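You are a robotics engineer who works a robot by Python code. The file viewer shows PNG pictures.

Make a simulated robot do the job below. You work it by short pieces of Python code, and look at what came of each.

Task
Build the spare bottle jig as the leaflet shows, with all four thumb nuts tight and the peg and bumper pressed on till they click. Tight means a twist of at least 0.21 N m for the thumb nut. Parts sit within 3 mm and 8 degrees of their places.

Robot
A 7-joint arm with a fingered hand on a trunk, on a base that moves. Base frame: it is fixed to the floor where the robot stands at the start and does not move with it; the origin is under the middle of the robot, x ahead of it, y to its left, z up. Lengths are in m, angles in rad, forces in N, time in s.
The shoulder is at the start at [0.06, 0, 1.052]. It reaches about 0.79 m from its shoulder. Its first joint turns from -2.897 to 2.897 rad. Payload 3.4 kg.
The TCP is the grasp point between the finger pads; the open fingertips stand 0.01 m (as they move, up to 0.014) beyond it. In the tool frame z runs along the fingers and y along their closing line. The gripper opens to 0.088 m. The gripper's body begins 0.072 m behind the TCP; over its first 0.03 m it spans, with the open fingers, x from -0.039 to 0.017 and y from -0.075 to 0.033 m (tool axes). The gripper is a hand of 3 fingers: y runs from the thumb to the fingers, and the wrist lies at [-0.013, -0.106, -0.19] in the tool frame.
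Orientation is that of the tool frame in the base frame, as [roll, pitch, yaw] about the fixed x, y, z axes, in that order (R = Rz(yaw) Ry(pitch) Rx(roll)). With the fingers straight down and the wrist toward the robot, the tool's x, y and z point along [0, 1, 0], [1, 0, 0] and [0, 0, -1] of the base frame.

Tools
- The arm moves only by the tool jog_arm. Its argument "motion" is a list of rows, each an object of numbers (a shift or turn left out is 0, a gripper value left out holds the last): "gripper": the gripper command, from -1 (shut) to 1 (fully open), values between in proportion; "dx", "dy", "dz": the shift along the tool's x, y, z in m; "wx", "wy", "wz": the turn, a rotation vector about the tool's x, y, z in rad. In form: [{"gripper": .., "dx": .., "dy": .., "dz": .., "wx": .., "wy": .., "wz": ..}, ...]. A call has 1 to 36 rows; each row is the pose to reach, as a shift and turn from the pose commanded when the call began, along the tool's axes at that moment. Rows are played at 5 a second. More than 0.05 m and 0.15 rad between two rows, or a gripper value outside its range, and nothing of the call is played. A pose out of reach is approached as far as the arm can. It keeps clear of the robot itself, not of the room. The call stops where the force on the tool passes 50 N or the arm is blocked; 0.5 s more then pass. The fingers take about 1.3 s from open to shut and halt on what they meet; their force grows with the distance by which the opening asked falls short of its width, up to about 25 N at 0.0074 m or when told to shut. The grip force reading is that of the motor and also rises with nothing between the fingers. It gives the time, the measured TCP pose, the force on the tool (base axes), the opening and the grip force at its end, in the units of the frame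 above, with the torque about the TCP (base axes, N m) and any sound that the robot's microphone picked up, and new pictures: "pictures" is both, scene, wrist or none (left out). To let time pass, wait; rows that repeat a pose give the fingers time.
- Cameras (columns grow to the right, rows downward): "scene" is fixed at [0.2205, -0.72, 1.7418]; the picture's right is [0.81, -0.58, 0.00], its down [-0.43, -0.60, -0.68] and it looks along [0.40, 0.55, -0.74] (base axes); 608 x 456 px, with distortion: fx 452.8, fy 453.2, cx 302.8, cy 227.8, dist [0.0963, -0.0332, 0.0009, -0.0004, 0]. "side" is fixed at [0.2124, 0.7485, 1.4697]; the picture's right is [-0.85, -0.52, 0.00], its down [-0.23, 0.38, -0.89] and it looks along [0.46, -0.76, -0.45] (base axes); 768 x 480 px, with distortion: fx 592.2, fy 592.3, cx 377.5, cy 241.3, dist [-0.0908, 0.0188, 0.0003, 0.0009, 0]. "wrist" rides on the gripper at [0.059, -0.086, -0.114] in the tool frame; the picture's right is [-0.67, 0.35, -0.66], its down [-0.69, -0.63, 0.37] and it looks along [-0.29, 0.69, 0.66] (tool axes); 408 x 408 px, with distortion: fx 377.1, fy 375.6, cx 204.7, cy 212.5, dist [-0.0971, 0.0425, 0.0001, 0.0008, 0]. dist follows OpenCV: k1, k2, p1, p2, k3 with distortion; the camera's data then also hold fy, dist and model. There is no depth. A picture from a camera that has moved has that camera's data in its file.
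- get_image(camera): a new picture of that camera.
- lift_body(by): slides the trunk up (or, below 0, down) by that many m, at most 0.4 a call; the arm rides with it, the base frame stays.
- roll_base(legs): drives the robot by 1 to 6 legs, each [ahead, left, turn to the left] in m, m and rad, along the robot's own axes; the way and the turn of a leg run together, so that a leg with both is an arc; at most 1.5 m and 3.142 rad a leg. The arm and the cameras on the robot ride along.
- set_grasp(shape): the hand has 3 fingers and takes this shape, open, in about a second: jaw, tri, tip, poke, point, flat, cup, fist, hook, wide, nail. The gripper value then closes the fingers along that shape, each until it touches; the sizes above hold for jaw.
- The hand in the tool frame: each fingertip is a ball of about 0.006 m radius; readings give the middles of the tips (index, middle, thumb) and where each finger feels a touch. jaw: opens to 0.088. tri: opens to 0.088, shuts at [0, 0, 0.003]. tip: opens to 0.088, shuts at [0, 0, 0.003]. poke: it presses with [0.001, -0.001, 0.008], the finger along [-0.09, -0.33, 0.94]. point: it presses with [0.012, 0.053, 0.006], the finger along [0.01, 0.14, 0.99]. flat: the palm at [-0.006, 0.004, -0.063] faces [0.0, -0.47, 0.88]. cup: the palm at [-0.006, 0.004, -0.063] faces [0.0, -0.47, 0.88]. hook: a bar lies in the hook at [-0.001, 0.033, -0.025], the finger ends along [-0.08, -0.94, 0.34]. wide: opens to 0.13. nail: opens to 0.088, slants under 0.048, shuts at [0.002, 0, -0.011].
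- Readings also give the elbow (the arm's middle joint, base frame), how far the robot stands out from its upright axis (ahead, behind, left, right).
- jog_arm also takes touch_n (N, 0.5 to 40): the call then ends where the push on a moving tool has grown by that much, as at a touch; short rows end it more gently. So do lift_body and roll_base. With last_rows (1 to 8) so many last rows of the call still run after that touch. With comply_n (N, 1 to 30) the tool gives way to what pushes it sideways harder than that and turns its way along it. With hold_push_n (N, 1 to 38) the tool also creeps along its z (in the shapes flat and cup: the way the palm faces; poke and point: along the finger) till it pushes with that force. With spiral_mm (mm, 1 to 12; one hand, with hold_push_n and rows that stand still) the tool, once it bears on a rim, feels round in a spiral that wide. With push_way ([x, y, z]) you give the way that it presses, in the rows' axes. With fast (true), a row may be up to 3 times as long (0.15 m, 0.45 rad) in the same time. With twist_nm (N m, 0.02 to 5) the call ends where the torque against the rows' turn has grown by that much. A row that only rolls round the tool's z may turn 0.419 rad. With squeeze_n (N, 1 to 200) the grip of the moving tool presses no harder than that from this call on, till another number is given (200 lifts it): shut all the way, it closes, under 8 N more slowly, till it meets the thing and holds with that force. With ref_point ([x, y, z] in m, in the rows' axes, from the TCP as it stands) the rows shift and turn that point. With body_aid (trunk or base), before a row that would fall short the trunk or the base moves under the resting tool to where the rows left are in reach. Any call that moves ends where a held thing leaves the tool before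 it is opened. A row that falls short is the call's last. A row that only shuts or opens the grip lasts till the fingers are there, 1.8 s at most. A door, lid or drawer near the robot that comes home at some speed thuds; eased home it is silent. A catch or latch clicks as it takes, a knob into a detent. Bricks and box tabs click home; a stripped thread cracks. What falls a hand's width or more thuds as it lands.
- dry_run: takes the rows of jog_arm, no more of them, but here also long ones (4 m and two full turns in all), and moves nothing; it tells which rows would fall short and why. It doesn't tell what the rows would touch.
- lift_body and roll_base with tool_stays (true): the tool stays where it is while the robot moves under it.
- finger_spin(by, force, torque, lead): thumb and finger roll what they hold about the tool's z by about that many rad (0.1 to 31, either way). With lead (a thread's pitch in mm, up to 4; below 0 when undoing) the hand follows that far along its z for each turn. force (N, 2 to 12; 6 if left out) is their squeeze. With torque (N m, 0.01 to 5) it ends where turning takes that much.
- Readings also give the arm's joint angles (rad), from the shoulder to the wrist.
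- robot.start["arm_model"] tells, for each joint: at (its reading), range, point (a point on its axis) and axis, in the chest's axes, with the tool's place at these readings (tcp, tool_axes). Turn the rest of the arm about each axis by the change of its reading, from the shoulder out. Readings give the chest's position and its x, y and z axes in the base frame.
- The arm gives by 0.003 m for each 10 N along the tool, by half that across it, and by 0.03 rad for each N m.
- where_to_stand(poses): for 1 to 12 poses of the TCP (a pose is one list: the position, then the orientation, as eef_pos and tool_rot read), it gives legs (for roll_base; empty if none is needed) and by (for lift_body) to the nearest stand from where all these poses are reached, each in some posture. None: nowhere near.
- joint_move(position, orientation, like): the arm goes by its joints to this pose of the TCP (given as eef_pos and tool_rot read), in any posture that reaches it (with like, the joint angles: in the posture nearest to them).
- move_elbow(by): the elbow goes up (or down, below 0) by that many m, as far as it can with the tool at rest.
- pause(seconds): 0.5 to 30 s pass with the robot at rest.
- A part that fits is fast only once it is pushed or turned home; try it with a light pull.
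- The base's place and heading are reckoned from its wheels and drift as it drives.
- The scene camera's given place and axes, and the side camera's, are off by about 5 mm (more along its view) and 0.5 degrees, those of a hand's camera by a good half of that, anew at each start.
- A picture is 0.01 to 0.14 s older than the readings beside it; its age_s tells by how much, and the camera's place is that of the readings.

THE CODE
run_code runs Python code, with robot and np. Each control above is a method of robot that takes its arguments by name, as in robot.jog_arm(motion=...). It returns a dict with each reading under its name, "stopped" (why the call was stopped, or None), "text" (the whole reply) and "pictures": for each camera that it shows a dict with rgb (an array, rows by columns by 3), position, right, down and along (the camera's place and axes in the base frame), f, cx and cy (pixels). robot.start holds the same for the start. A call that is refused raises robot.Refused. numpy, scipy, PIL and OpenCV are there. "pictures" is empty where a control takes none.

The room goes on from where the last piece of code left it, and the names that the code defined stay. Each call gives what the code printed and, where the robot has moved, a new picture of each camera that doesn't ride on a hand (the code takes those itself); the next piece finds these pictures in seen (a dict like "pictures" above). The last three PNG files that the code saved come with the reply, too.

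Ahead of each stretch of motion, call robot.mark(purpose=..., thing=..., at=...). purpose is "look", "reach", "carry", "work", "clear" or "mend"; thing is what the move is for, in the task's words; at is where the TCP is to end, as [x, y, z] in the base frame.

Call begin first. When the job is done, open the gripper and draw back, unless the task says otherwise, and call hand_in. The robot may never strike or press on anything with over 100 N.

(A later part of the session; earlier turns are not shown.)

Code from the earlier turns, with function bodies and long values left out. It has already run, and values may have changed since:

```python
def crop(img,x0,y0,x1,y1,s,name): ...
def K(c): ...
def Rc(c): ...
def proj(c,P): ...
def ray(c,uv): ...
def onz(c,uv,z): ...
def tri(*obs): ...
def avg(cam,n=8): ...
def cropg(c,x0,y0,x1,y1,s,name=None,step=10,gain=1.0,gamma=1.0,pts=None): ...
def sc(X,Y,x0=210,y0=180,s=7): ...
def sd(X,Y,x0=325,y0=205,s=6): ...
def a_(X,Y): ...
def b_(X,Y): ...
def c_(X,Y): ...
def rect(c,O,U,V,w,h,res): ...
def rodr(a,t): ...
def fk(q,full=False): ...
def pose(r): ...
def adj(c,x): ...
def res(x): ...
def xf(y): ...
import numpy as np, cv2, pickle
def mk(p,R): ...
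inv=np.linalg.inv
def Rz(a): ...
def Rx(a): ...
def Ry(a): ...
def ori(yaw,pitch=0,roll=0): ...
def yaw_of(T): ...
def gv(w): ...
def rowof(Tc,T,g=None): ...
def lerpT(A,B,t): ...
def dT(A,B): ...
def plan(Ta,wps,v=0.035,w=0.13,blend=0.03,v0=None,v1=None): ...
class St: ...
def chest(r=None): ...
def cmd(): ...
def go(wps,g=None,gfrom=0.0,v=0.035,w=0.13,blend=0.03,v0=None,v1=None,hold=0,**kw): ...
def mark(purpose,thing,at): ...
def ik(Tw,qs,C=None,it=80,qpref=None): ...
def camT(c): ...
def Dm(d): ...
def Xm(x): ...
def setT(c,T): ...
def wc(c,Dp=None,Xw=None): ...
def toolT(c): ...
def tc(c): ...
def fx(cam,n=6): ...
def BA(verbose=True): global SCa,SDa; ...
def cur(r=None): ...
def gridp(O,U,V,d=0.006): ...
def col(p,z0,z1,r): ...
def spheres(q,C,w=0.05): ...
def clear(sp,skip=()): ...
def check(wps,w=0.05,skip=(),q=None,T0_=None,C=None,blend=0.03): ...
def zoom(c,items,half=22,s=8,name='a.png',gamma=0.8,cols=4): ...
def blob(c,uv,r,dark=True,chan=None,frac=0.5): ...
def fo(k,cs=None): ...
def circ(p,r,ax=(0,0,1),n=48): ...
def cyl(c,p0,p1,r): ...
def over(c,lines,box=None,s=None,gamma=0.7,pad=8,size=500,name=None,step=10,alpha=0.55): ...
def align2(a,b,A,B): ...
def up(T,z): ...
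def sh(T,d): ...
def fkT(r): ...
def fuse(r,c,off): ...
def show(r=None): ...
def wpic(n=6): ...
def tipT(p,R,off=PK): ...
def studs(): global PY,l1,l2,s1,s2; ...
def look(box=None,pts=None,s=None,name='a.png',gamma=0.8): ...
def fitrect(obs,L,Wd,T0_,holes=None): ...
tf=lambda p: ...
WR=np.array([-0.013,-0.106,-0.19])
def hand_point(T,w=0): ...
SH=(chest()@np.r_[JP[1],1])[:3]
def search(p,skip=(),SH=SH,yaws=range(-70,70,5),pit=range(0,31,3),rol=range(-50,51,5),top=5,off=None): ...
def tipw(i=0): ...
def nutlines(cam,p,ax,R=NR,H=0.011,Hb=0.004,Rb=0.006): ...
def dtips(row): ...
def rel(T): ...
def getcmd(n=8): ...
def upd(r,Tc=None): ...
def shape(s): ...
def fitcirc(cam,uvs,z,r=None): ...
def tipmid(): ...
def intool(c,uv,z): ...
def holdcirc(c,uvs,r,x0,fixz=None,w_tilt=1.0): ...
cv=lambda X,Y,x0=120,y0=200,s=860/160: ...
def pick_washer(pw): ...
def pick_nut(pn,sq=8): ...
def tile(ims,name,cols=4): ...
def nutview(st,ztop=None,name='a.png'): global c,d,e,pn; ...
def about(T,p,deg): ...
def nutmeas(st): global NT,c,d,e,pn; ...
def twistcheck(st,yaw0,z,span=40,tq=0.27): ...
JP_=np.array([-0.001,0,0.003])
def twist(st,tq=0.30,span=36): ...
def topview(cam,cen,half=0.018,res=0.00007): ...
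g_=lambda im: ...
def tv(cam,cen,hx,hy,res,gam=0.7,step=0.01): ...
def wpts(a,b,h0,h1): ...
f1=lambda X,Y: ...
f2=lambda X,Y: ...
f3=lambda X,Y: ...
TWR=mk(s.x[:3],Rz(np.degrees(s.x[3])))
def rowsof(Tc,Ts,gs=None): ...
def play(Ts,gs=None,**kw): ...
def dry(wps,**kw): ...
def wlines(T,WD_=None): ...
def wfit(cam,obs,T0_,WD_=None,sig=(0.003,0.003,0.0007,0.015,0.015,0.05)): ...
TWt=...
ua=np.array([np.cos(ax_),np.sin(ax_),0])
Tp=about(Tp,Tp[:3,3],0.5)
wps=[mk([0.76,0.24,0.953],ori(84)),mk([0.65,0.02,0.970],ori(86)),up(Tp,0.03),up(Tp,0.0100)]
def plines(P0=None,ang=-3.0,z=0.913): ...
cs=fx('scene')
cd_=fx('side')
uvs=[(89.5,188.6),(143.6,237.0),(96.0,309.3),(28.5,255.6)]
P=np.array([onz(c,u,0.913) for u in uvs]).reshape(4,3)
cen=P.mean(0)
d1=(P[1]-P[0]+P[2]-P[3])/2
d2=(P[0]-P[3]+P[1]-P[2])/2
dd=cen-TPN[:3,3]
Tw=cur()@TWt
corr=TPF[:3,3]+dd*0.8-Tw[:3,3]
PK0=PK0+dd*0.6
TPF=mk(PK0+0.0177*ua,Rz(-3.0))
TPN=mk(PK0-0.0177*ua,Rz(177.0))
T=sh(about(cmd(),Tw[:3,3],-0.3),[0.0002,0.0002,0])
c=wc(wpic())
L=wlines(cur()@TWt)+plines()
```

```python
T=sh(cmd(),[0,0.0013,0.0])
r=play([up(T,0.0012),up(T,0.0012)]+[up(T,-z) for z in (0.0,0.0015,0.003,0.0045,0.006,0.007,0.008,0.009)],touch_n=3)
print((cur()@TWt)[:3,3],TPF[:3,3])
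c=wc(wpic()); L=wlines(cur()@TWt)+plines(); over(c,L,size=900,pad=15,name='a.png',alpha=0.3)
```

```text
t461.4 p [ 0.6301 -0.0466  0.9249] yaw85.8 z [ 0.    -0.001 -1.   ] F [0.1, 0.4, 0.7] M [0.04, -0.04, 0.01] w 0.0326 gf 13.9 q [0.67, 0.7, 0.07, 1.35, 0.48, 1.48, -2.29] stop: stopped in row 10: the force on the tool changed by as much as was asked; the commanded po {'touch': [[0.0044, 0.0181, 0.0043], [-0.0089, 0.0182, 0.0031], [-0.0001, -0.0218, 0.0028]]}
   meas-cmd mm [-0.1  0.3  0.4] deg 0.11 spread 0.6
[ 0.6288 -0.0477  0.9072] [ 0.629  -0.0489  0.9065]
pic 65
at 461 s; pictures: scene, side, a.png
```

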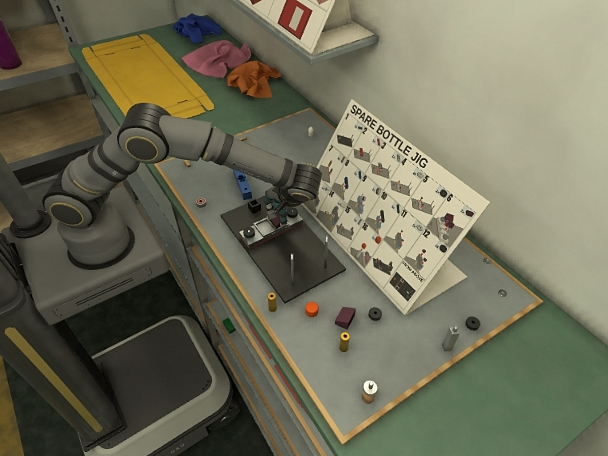

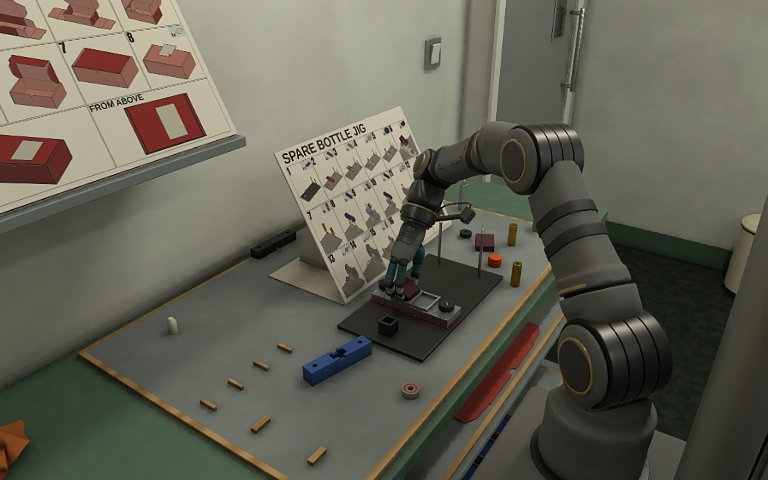

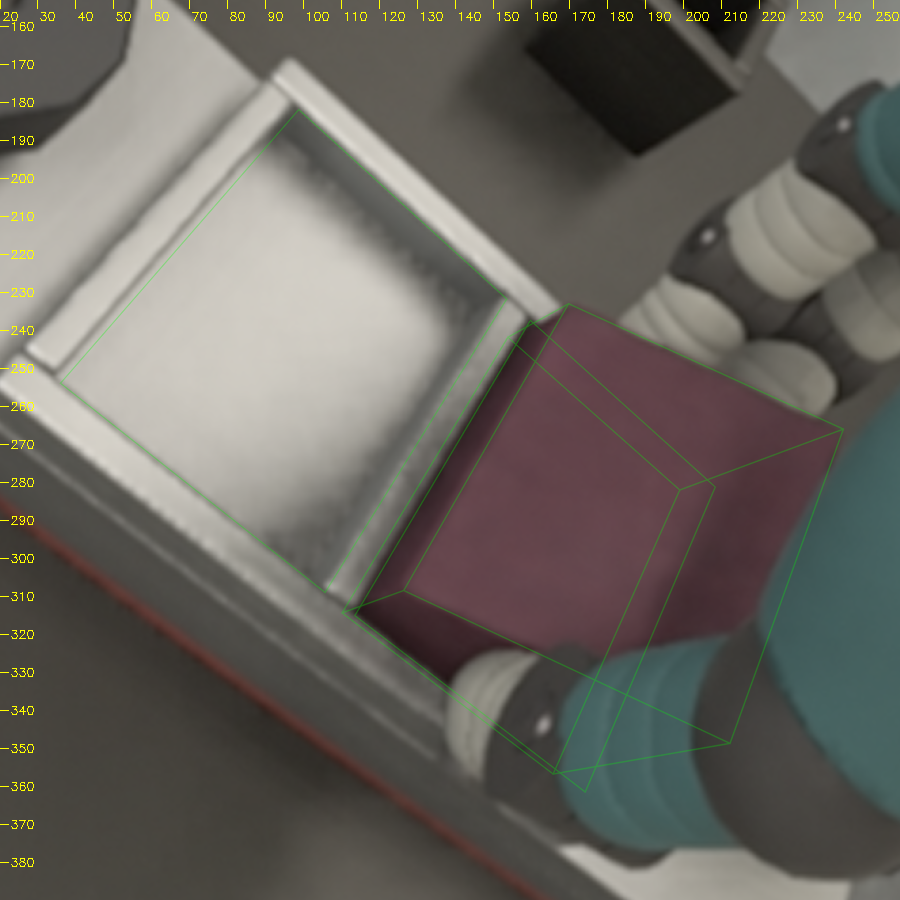

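```python
ywR=np.degrees(np.arctan2(TWR[1,0],TWR[0,0]))+90
pgR=(TWR@np.r_[0.003,0,0.0150,1])[:3]
Tc0=cmd()
for ro in (-14,-18,-22):
    TgR=tipT(pgR,ori(ywR,0,ro),JP_)
    w=TgR[:3,:3]@WR+TgR[:3,3]; print(ro,np.linalg.norm(w-SH))
    wps=[up(Tc0,0.04),mk([0.605,-0.12,1.03],ori(65,0,ro/3)),mk([0.60,-0.27,1.03],ori(38,0,ro)),up(TgR,0.06),up(TgR,0.036)]
    q=check(wps,0.056); q2=check([TgR],0.056,q=q,T0_=wps[-1]); dry(wps+[TgR])
```

```text
-14 0.5672377526569374
rows 15 ikerr 0.0000 q [ 1.06  1.18 -0.12  0.5   0.79  1.32 -1.82] [(0.035, 'sp2', 'thumb', 14), (0.044, 'l2', 'finger', 9), (0.049, 'l1', 'thumb', 6), (0.05, 'sock', 'finger', 0)]
rows 3 ikerr 0.0000 q [ 1.06  1.2  -0.11  0.58  0.8   1.25 -1.89] [(0.021, 'sp2', 'thumb', 1), (0.034, 'table', 'finger', 2), (0.074, 'sp1', 'cam', 2), (0.077, 'leaf', 'finger', 2)]
every row is in reach
fingertips at the last pose, as now bent (base frame): [[0.618, -0.339, 0.893], [0.625, -0.351, 0.897], [0.578, -0.364, 0.895]]
-18 0.553915539195622
rows 15 ikerr 0.0000 q [ 1.05  1.05 -0.11  0.75  0.82  1.19 -1.95] [(0.035, 'sp2', 'thumb', 14), (0.043, 'l2', 'finger', 9), (0.049, 'l1', 'thumb', 6), (0.05, 'sock', 'finger', 0)]
rows 3 ikerr 0.0000 q [ 1.05  1.09 -0.1   0.79  0.84  1.12 -2.01] [(0.022, 'sp2', 'thumb', 1), (0.033, 'table', 'finger', 2), (0.066, 'sp1', 'cam', 2), (0.077, 'leaf', 'finger', 2)]
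every row is in reach
fingertips at the last pose, as now bent (base frame): [[0.618, -0.339, 0.893], [0.625, -0.351, 0.897], [0.578, -0.364, 0.894]]
-22 0.5407908101484948
rows 15 ikerr 0.0000 q [ 1.05  0.96 -0.1   0.91  0.86  1.08 -2.07] [(0.036, 'sp2', 'thumb', 14), (0.042, 'l2', 'finger', 9), (0.048, 'l1', 'thumb', 6), (0.05, 'sock', 'finger', 0)]
rows 3 ikerr 0.0000 q [ 1.05  1.01 -0.08  0.94  0.88  1.02 -2.13] [(0.024, 'sp2', 'thumb', 1), (0.032, 'table', 'finger', 2), (0.057, 'sp1', 'cam', 2), (0.078, 'leaf', 'finger', 2)]
every row is in reach
fingertips at the last pose, as now bent (base frame): [[0.618, -0.339, 0.892], [0.625, -0.351, 0.898], [0.578, -0.364, 0.894]]
at 461 s; pictures: scene, side
```

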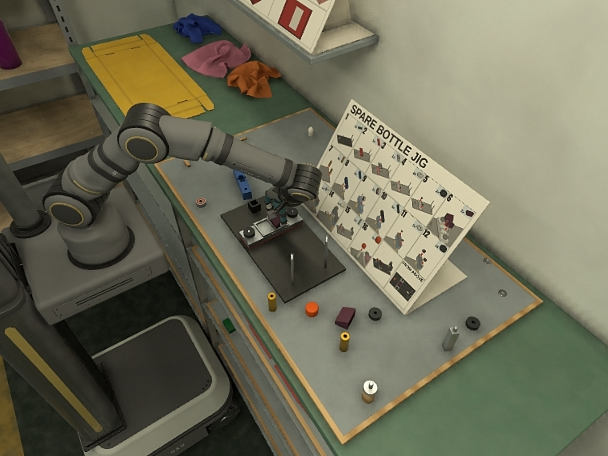

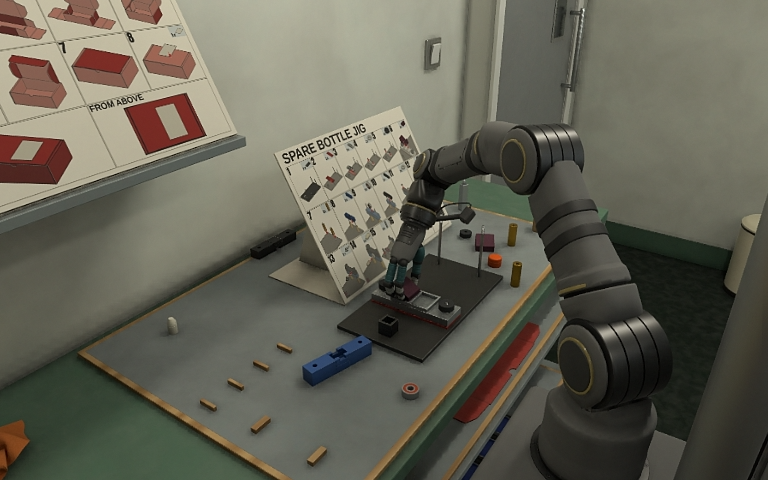

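```python
ro=-16; pgR=(TWR@np.r_[0.003,0,0.0160,1])[:3]; TgR=tipT(pgR,ori(ywR,0,ro),JP_)
wps=[up(Tc0,0.04),mk([0.605,-0.12,1.03],ori(65,0,ro/3)),mk([0.60,-0.27,1.03],ori(38,0,ro)),up(TgR,0.06),up(TgR,0.034)]
mark('clear','wedge',up(Tc0,0.04))
r=play([Tc0],[gv(0.052)])
mark('reach','wedge',TgR)
r=go(wps,g=gv(0.056),v0=0.012,v1=0.01)
c=wc(wpic()); cs=fx('scene'); cd_=fx('side')
tile([over(c,wlines(TWR),size=700,pad=25),over(cs,wlines(TWR),size=700,pad=15),over(cs,wlines(TPF)+plines(),size=700,pad=10,alpha=0.3),over(cd_,wlines(TPF)+plines(),size=700,pad=10,alpha=0.3)],'a.png',2)
```

```text
t462.5 p [ 0.63   -0.0465  0.924 ] yaw85.8 z [ 0.001 -0.002 -1.   ] F [0.7, 0.6, 0.9] M [0.01, 0.02, -0.02] w 0.052 gf 0.0 q [0.67, 0.7, 0.07, 1.35, 0.48, 1.48, -2.29] stop: - {'mean force': [0.17, -0.04, 0.7]}
   meas-cmd mm [-0.3  0.5 -0.4] deg 0.11 spread 0.4
t466.1 p [ 0.6003 -0.3512  0.9338] yaw25.8 z [ 0.114 -0.249 -0.962] F [1.1, 0.4, 0.0] M [0.01, 0.02, 0.01] w 0.0558 gf 0.1 q [1.06, 1.1, -0.09, 0.64, 0.78, 1.24, -1.89] stop: - {}
   meas-cmd mm [-0.3  0.3  1.4] deg 0.36 spread 0.5
pic 66
at 466 s; pictures: scene, side, a.png
```

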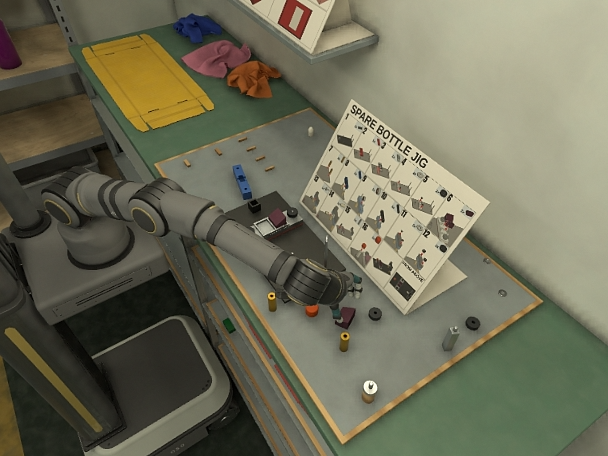

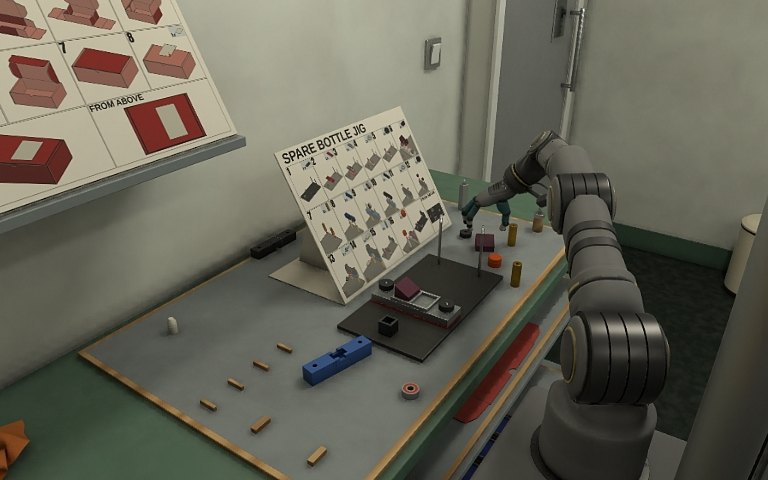

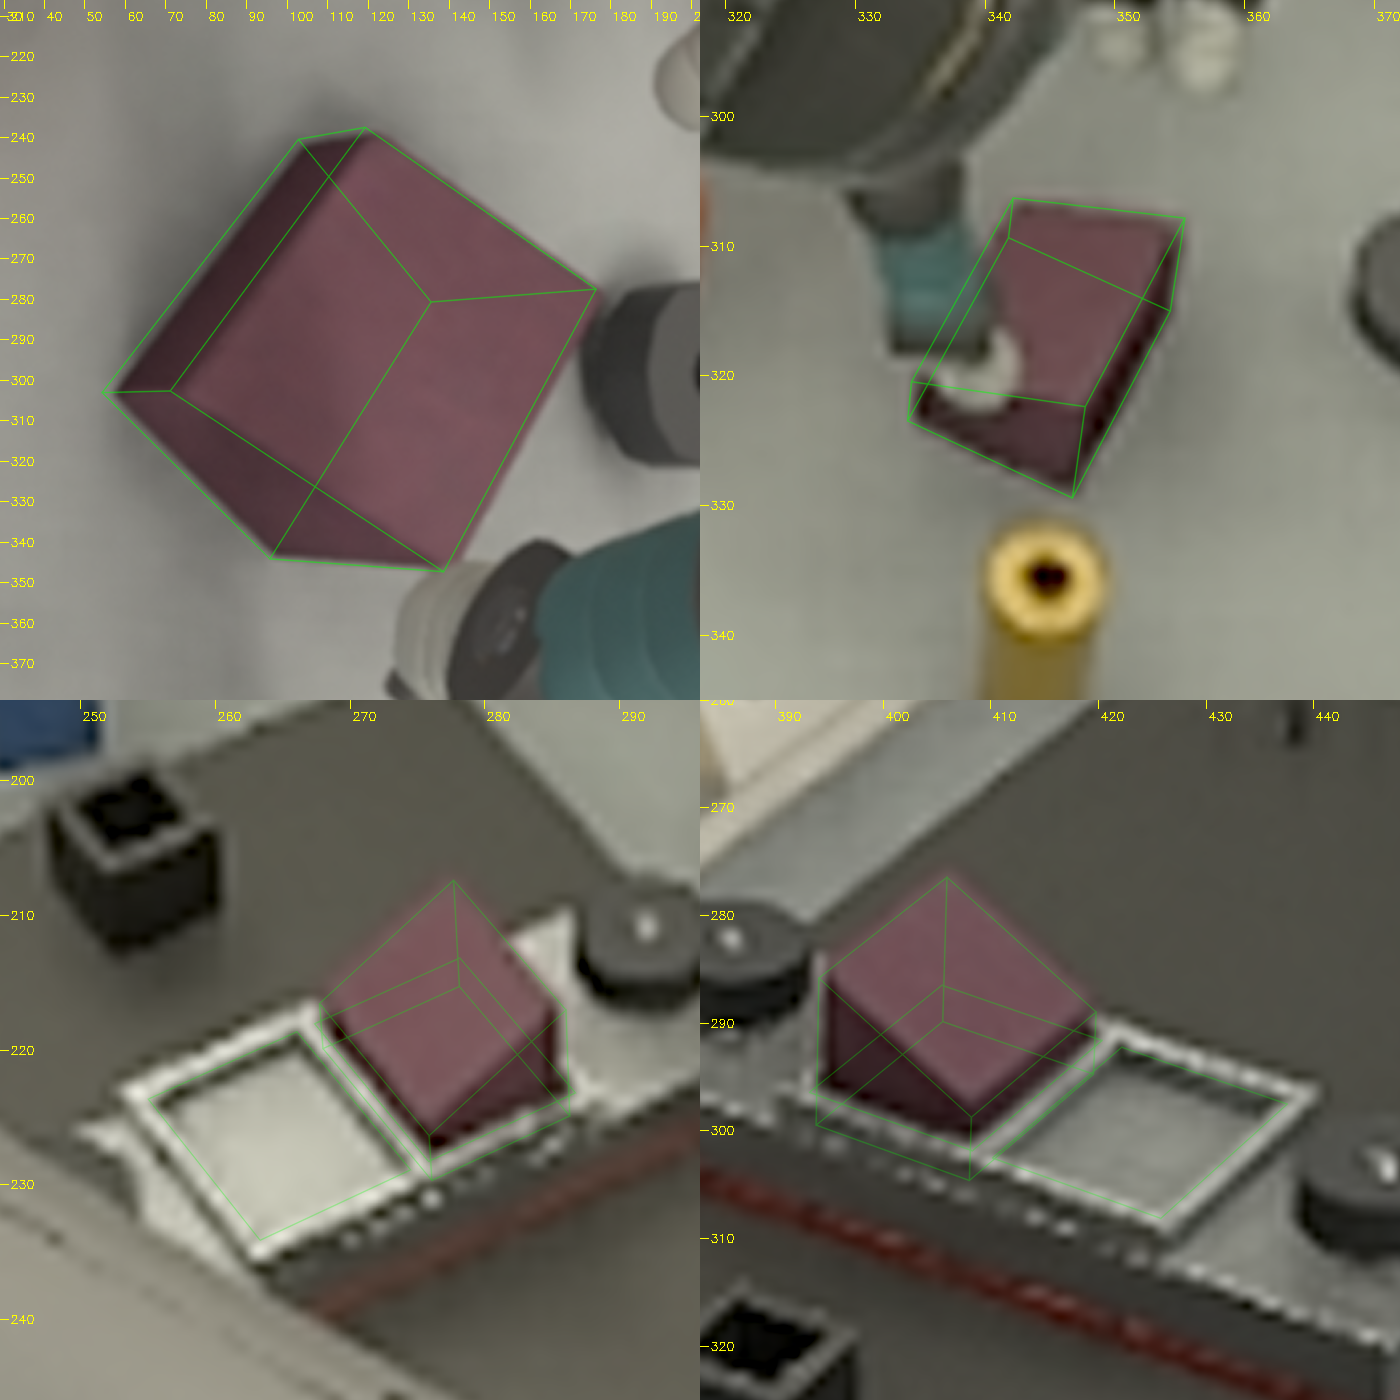

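```python
TWR2=wfit(c,[(c,'lo_a',(120.0,237.8),0.7),(c,'bla',(104,240.5),0.8),(c,'blb',(57.5,302.5),0.7),(c,'lo_b',(74,302.5),1.0),(c,'hi_a',(179,277.8),0.9),(c,'hi_b',(141,347),1.0)],TWR,sig=(0.003,0.003,0.0005,0.002,0.002,0.05))
pgR=(TWR2@np.r_[0.003,0,0.0160,1])[:3]; ywR=np.degrees(np.arctan2(TWR2[1,0],TWR2[0,0]))+90
JW=np.array([-0.001,-0.0018,0.003])
TgR=tipT(pgR,ori(ywR,0,ro),JW); print(ywR,TgR[:3,3])
r=go([up(TgR,-0.0005)],v=0.014,v0=0.01,v1=0.004)
r=play([cmd()]*2,[gv(0.048),-1],squeeze_n=14); print(r['fingertips'])
Tg_m=cur()
mark('carry','wedge',TPN[:3,3]+[0,0,0.018])
r=go([up(cmd(),0.03)],v=0.016,v0=0.006)
c=wc(wpic())
TWt=inv(Tg_m)@TWR2; print(TWt)
over(c,wlines(cur()@TWt),size=900,pad=25,name='a.png',alpha=0.35)
```

```text
res [ 1.5 -0.3  0.7  0.  -0.9  0.8 -0.2  0.2 -1.2 -0.7 -0.  -0.3  0.3  0.3 -0.1 -0.1 -0.   0.1] x [ 0.001   0.0009 -0.     -0.0002 -0.      0.0045]
25.989917638976905 [ 0.6033 -0.3513  0.8983]
t468.2 p [ 0.603  -0.3523  0.899 ] yaw25.8 z [ 0.115 -0.25  -0.961] F [-0.3, -0.3, 0.9] M [-0.02, 0.02, -0.04] w 0.0558 gf 0.1 q [1.06, 1.15, -0.07, 0.66, 0.78, 1.18, -1.93] stop: - {}
   meas-cmd mm [-0.3 -1.   1.2] deg 0.36 spread 0.5
t470.4 p [ 0.6037 -0.3515  0.8985] yaw25.8 z [ 0.115 -0.25  -0.961] F [0.0, 0.0, 0.7] M [0.0, 0.02, -0.02] w 0.0339 gf 14.1 q [1.06, 1.15, -0.07, 0.67, 0.78, 1.18, -1.93] stop: - {'mean force': [0.06, 0.06, -0.06], 'touch': [[0.0051, 0.0198, 0.0028], [-0.01, 0.019, 0.0033], [-0.0003, -0.0201, 0.0014]]}
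   meas-cmd mm [ 0.1 -0.3  0.6] deg 0.33 spread 0.5
[[0.0051, 0.0226, 0.0035], [-0.0096, 0.0225, 0.0028], [-0.0002, -0.0245, 0.0021]]
t471.7 p [ 0.6039 -0.3507  0.9278] yaw25.8 z [ 0.115 -0.249 -0.962] F [0.5, 0.0, 0.2] M [0.02, 0.0, 0.01] w 0.0338 gf 14.1 q [1.06, 1.12, -0.08, 0.63, 0.77, 1.23, -1.88] stop: - {'touch': [[0.0052, 0.0191, 0.0032], [-0.0103, 0.0194, 0.0038], [0.0002, -0.0205, 0.001]]}
   meas-cmd mm [ 0.2  0.5 -0.1] deg 0.33 spread 0.5
pic 67
[[-0.9615  0.001  -0.275   0.0067]
 [ 0.0026  1.     -0.0052 -0.0019]
 [ 0.275  -0.0057 -0.9614  0.0176]
 [ 0.      0.      0.      1.    ]]
at 472 s; pictures: scene, side, a.png
```

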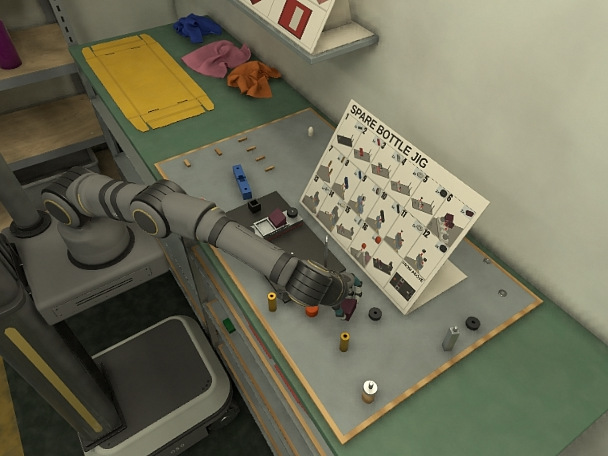

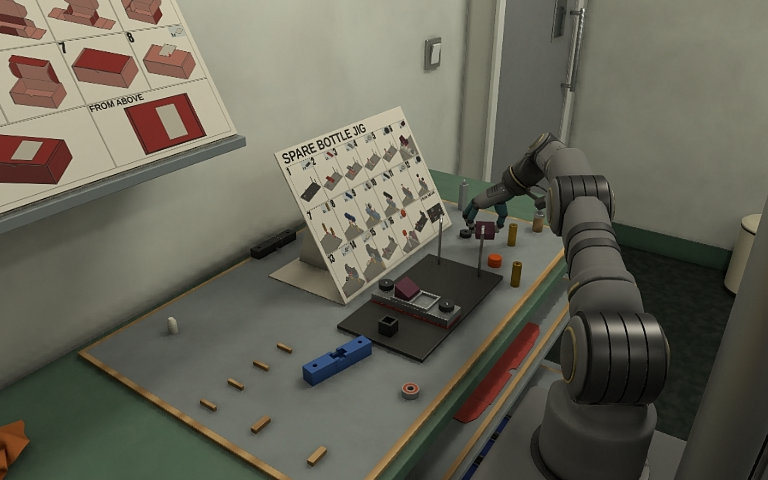

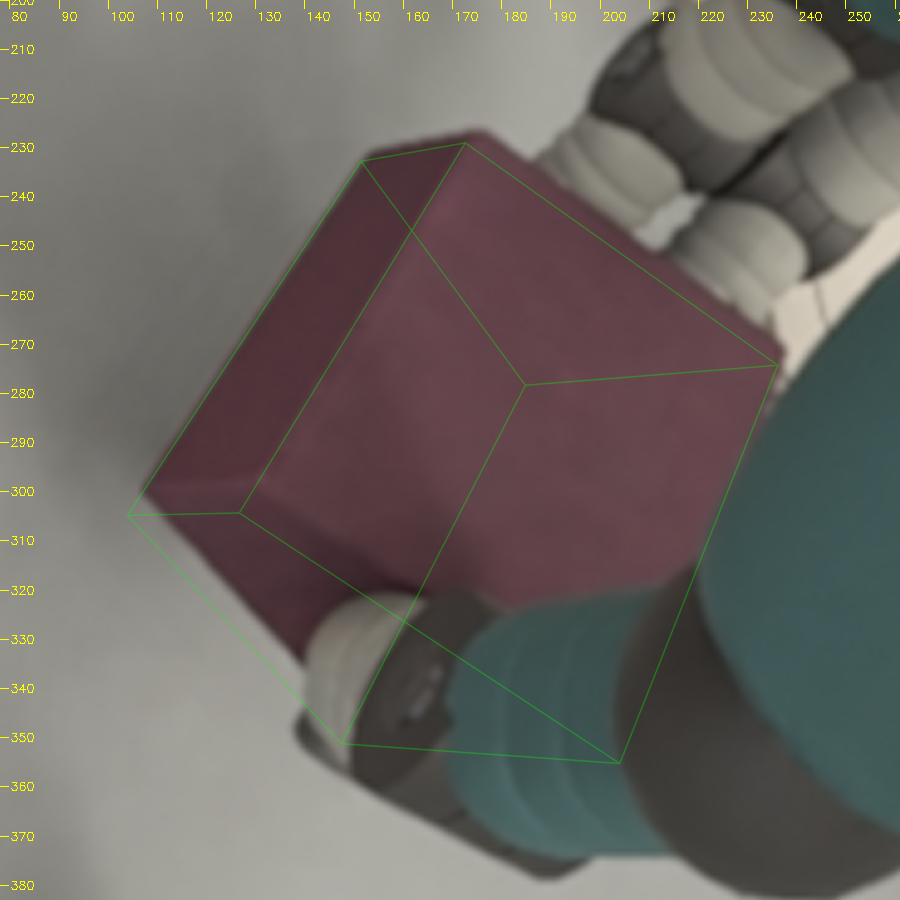

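```python
ct=tc(67)
TWt=wfit(ct,[(ct,'lo_a',(176.0,226.3),0.7),(ct,'bla',(153.0,231.0),0.8),(ct,'blb',(106.5,299.6),0.7),(ct,'lo_b',(129.5,298.3),1.0),(ct,'hi_a',(238.0,271.2),0.7)],TWt)
print(TWt)
Tp=TPN@inv(TWt); print(Tp[:3,3],yaw_of(Tp),Tp[:3,2])
wps=[mk([0.60,-0.33,1.0],ori(15,0,ro)),mk([0.595,-0.25,1.045],ori(-15,0,ro)),mk([0.59,-0.15,1.04],ori(-55,0,ro)),up(Tp,0.045),up(Tp,0.010)]
q=check(wps,0.04); dry(wps)
```

```text
res [-1.3 -0.1  1.2 -0.9  0.4  0.1 -0.   0.3 -0.2  0.7  0.   0.6  0.3 -0.5 -0.4 -0.4] x [ 0.0001  0.0018  0.0002 -0.0074 -0.0058 -0.0198]
[[-0.9629 -0.016  -0.2695  0.0065]
 [-0.0173  0.9998  0.0022 -0.0001]
 [ 0.2694  0.0068 -0.963   0.0174]
 [ 0.      0.      0.      1.    ]]
[ 0.592  -0.0471  0.925 ] -92.01028365702365 [-0.2694  0.0073 -0.963 ]
rows 20 ikerr 0.0000 q [-0.33  0.42 -0.6   1.87 -0.53  1.06  1.53] [(0.047, 'sp2', 'thumb', 0), (0.054, 'sock', 'thumb', 19), (0.056, 's1', 'thumb', 19), (0.058, 'l2', 'finger', 8)]
every row is in reach
fingertips at the last pose, as now bent (base frame): [[0.596, -0.07, 0.931], [0.582, -0.07, 0.935], [0.593, -0.023, 0.933]]
at 472 s; pictures: scene, side
```

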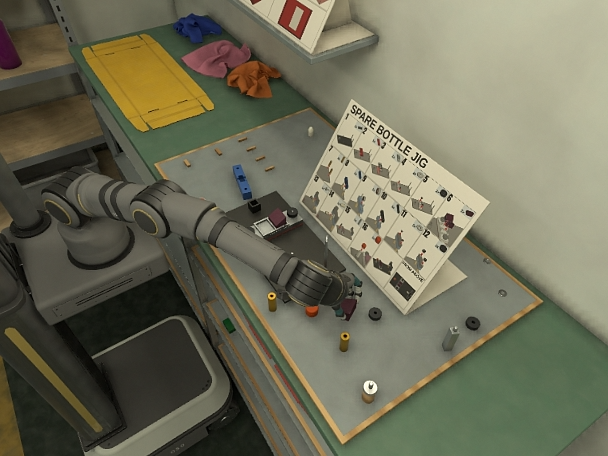

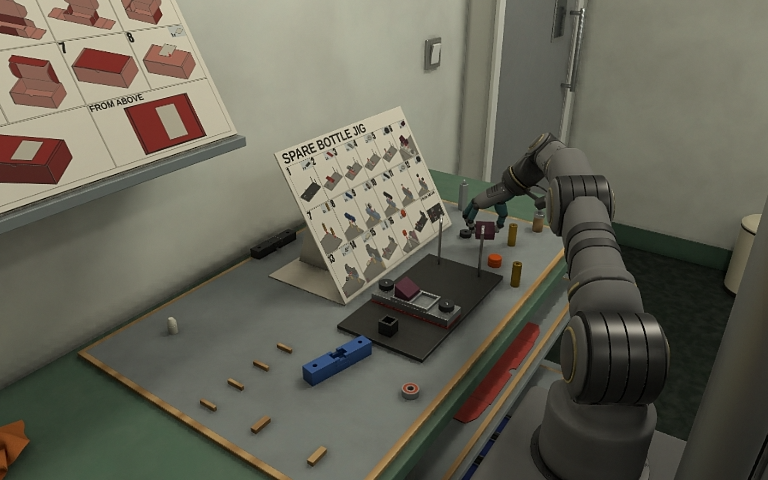

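```python
r=go(wps[:-1]+[up(Tp,0.022),up(Tp,0.0095)],v0=0.015,v1=0.005,blend=0.025)
c=wc(wpic()); cs=fx('scene'); cd_=fx('side')
L=wlines(cur()@TWt)+plines()
print((cur()@TWt)[:3,3],TPN[:3,3])
tile([over(c,L,size=900,pad=15,alpha=0.35),np.vstack([over(cs,L,size=450,pad=5)[:449,:449],over(cd_,L,size=450,pad=5)[:449,:449]])],'a.png')
```

```text
t477.2 p [ 0.5919 -0.047   0.9352] yaw-92.0 z [-0.271  0.009 -0.963] F [0.5, -0.2, 0.6] M [-0.02, 0.0, 0.01] w 0.0336 gf 14.0 q [-0.37, 0.44, -0.65, 1.87, -0.5, 1.05, 1.51] stop: - {'touch': [[0.0051, 0.0193, 0.0031], [-0.0095, 0.0191, 0.0032], [0.0001, -0.0206, 0.0025]]}
   meas-cmd mm [-0.2  0.2  0.7] deg 0.12 spread 0.4
pic 68
[ 0.5935 -0.0469  0.9166] [ 0.5937 -0.0471  0.9065]
at 477 s; pictures: scene, side, a.png
```

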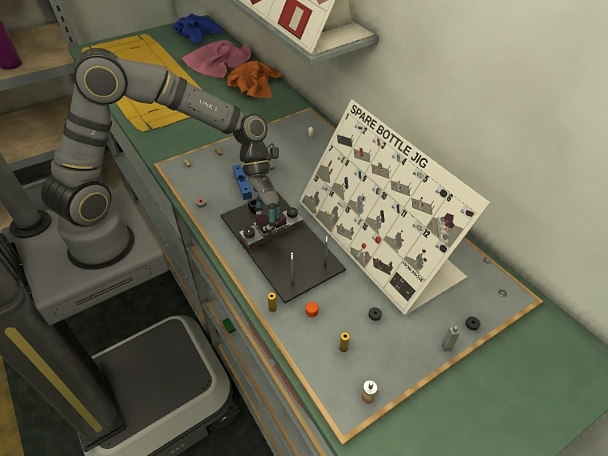

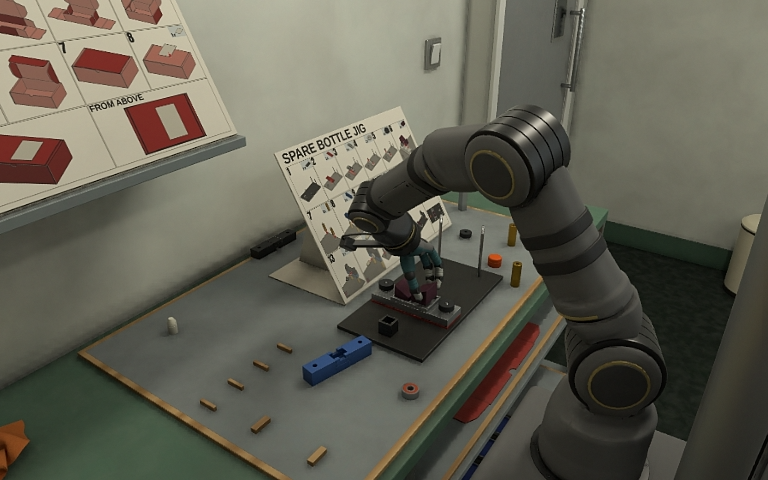

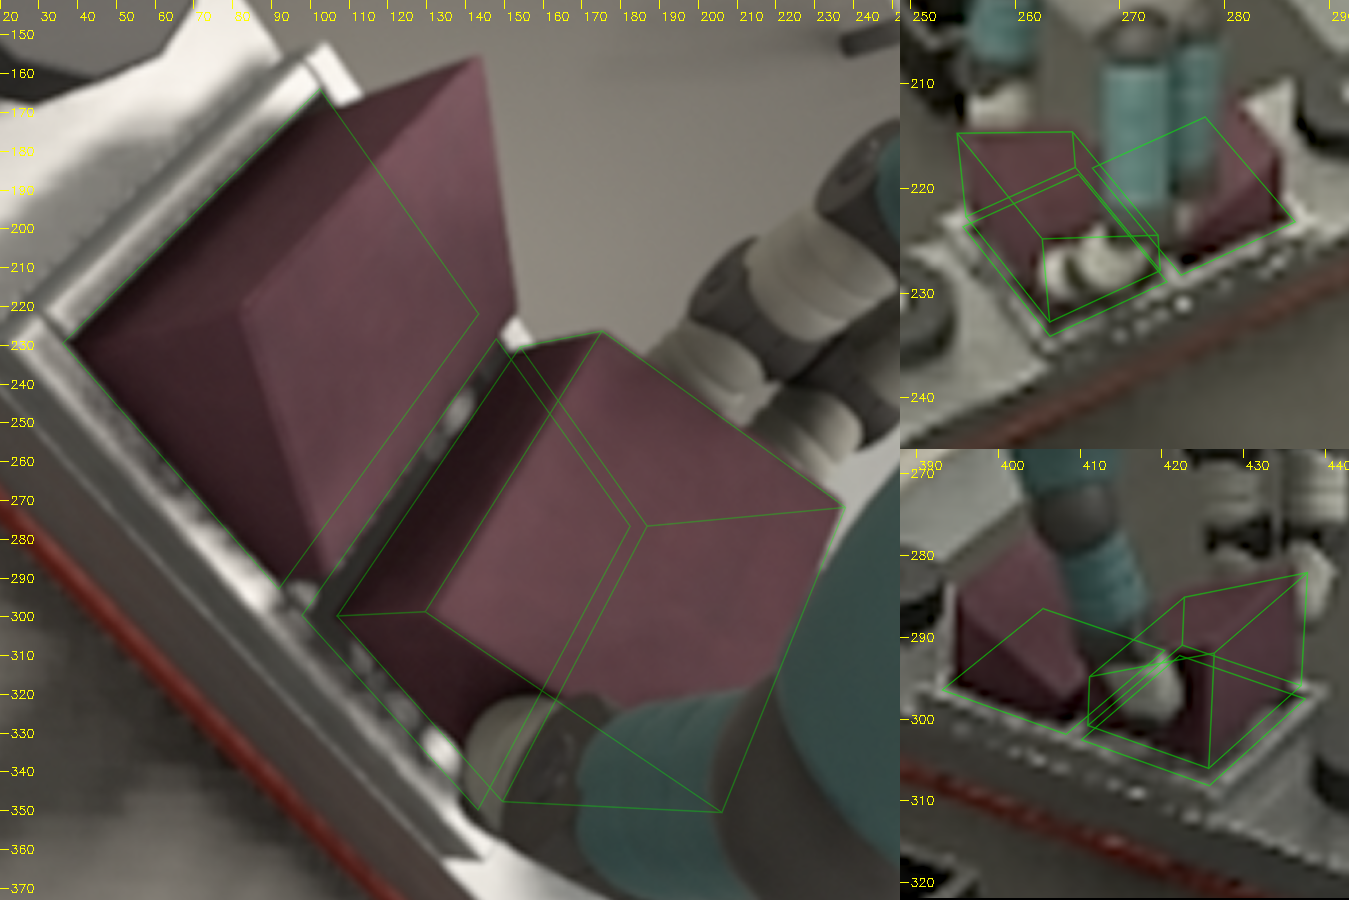

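```python
T=sh(cmd(),[0.0001,0.0001,0])
r=play([up(T,-z) for z in (0.0015,0.003,0.0045,0.006,0.0075,0.009,0.010,0.011,0.012)],touch_n=3)
print((cur()@TWt)[:3,3],TPN[:3,3])
c=wc(wpic()); L=wlines(cur()@TWt)+plines(); over(c,L,size=900,pad=15,name='a.png',alpha=0.3)
```

```text
t478.8 p [ 0.5925 -0.0476  0.9317] yaw-92.0 z [-0.27   0.006 -0.963] F [0.5, -1.7, 0.9] M [-0.02, -0.02, -0.01] w 0.0328 gf 13.8 q [-0.37, 0.45, -0.65, 1.87, -0.5, 1.04, 1.52] stop: stopped in row 5: the force on the tool changed by as much as was asked; the commanded pos {'touch': [[0.0054, 0.0188, 0.0028], [-0.0084, 0.0203, 0.0029], [-0.0012, -0.0204, 0.0026]]}
   meas-cmd mm [ 0.3 -0.2  1. ] deg 0.08 spread 0.6
[ 0.5941 -0.0476  0.9132] [ 0.5937 -0.0471  0.9065]
pic 69
at 479 s; pictures: scene, side, a.png
```

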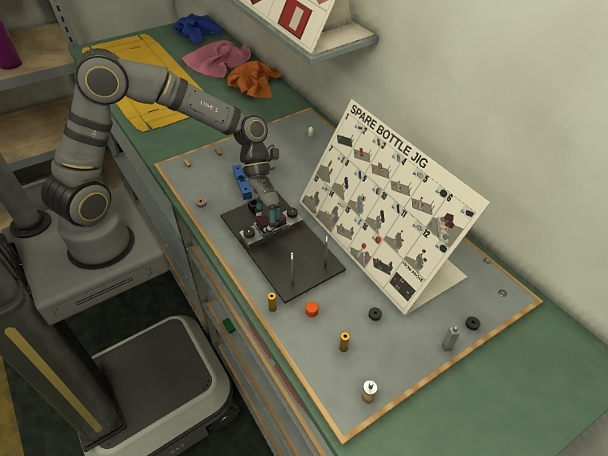

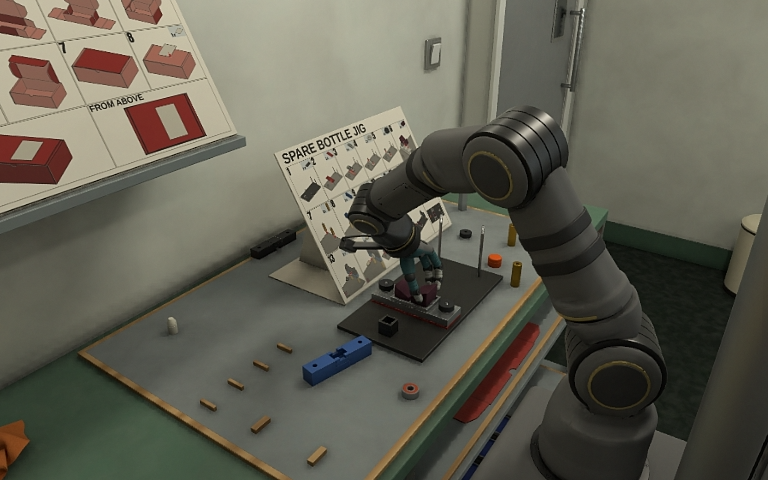

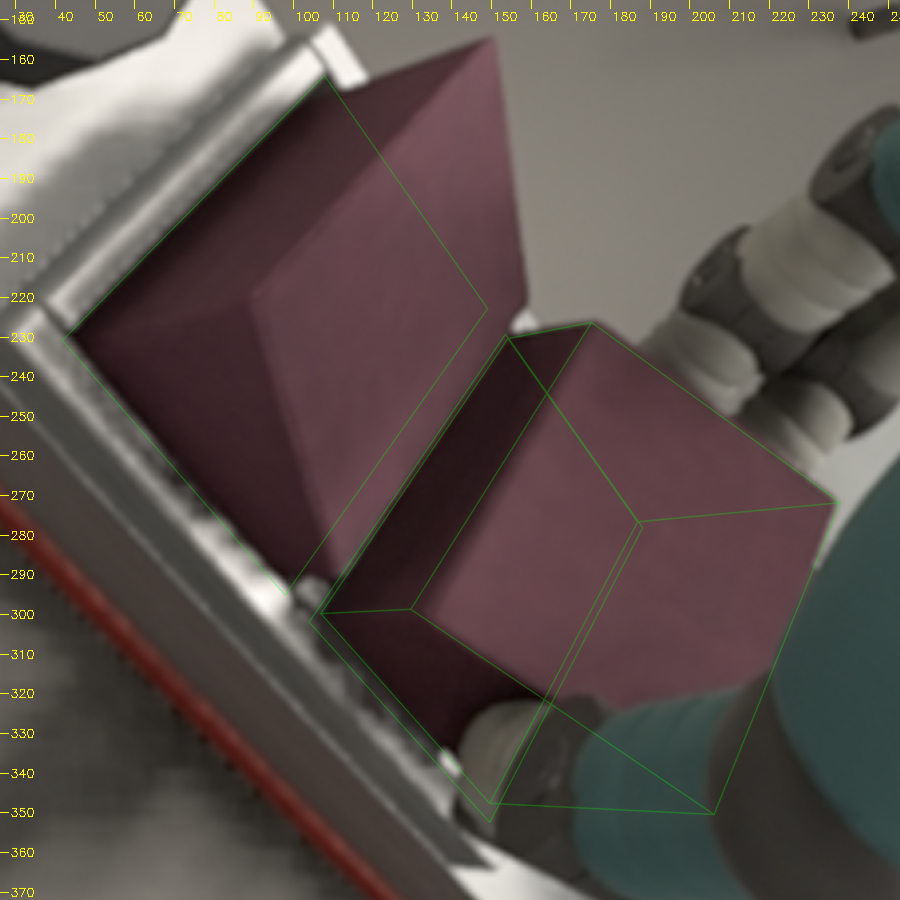

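```python
c8=wc(68); c9=wc(69)
ims=[cropg(c8,85,210,195,350,7,step=10,gamma=0.5),cropg(c9,85,210,195,350,7,step=10,gamma=0.5)]
tile(ims,'a.png')
ims=[cropg(c8,20,140,130,250,7,step=10,gamma=0.6),cropg(c9,20,140,130,250,7,step=10,gamma=0.6)]
tile(ims,'b.png')
```

```text
at 479 s; pictures: a.png, b.png
```

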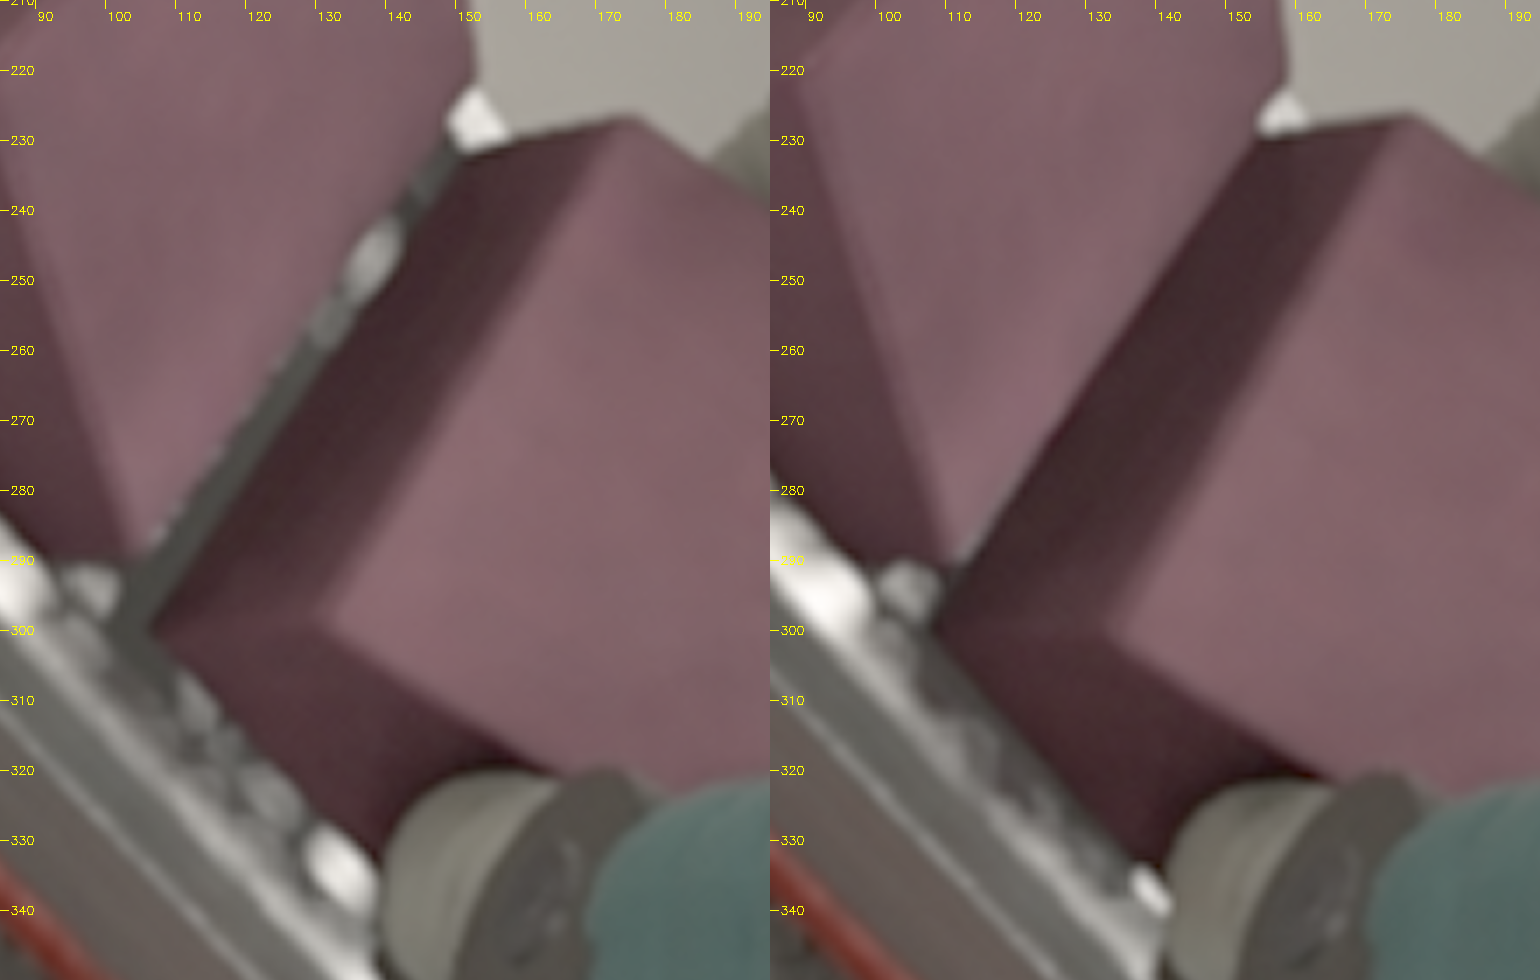

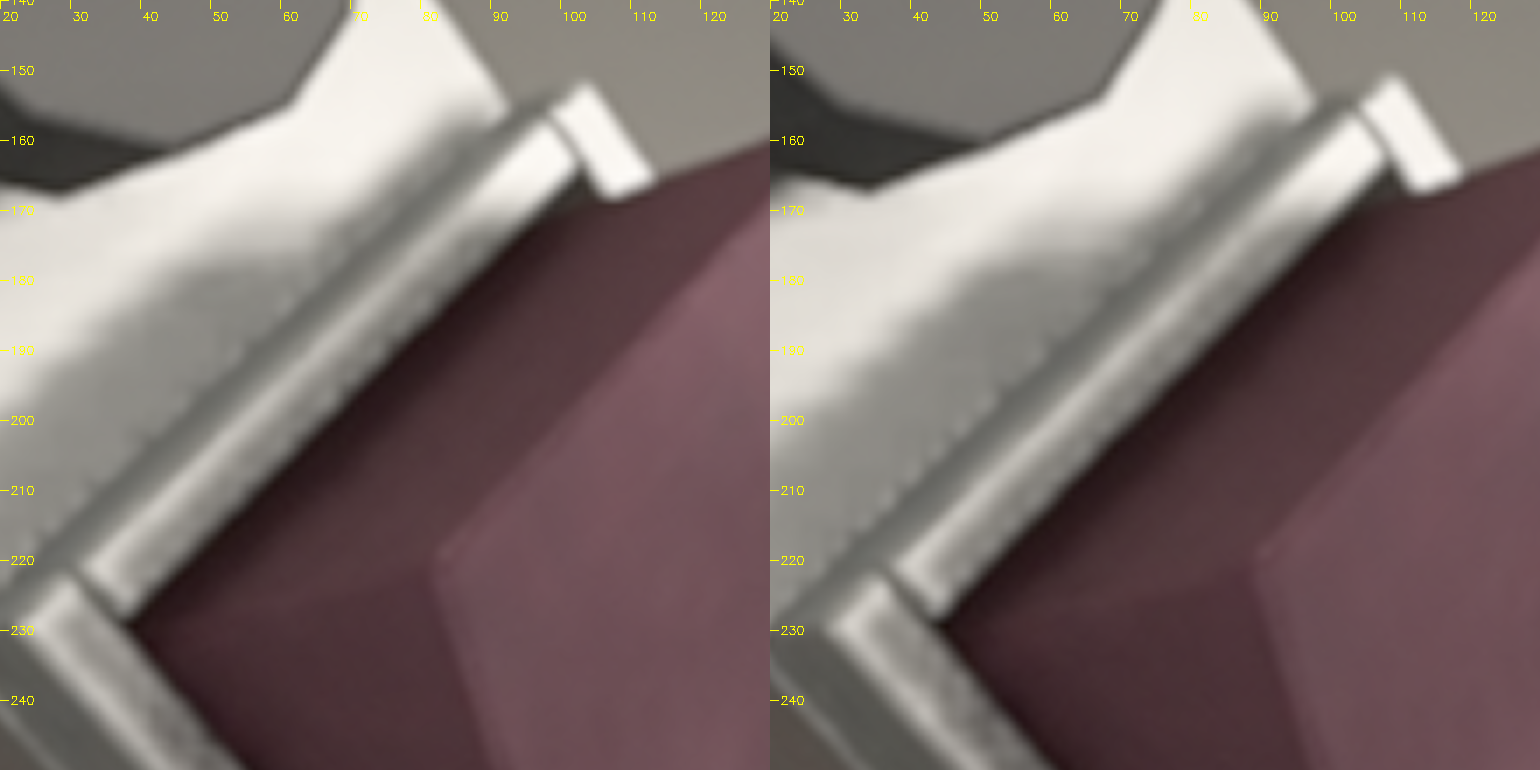

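```python
def pk(p): return np.array([(p-PK0)@ua,(p-PK0)@np.array([-ua[1],ua[0],0])])*1000
for nm,cm,uv,z in [('far-y',c9,(108.8,163.5),0.913),('far+y',c9,(44.5,229.2),0.913),('div+y near',c9,(106,299.5),0.913),('div+y far',c9,(100,293),0.913),('blb',c9,(108,299.5),0.913),('bla',c9,(155,229.7),0.913),('8far-y',c8,(103.3,164),0.913),('8far+y',c8,(38.8,229.3),0.913),('8div+y near',c8,(99,300),0.913),('8blb',c8,(106,299.8),0.9163),('8bla',c8,(151,232),0.9163)]:
    print(nm,pk(onz(cm,uv,z).ravel()).round(1))
```

```text
far-y [ 33.3 -21.4]
far+y [33.2 19.6]
div+y near [-2.1 19.5]
div+y far [ 1.6 19.5]
blb [-2.8 18.8]
bla [ -2.8 -21.4]
8far-y [ 33.1 -21.1]
8far+y [32.8 19.9]
8div+y near [-2.5 20.5]
8blb [-2.9 20.1]
8bla [ -2.4 -18. ]
at 479 s; pictures: none, as the robot has not moved
```

```python
T=sh(cmd(),[-0.0008,-0.0004,0.0])
r=play([up(T,0.001),up(T,0.001)]+[up(T,-z) for z in (0.0,0.0015,0.003,0.0045,0.006,0.007,0.008,0.009)],touch_n=3)
print((cur()@TWt)[:3,3],TPN[:3,3])
c=wc(wpic()); L=wlines(cur()@TWt)+plines(); over(c,L,size=900,pad=15,name='a.png',alpha=0.3)
```

```text
t480.6 p [ 0.5922 -0.0475  0.9314] yaw-92.0 z [-0.269  0.007 -0.963] F [-1.2, -0.3, 2.5] M [0.04, -0.01, 0.03] w 0.0331 gf 14.2 q [-0.37, 0.44, -0.65, 1.87, -0.5, 1.04, 1.52] stop: stopped in row 6: the force on the tool changed by as much as was asked; the commanded pos {'touch': [[0.0048, 0.02, 0.0031], [-0.0082, 0.0192, 0.0031], [0.0002, -0.0202, 0.003]]}
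   meas-cmd mm [0.3 0.2 2.3] deg 0.09 spread 0.6
[ 0.5938 -0.0475  0.9129] [ 0.5937 -0.0471  0.9065]
pic 70
at 481 s; pictures: scene, side, a.png
```

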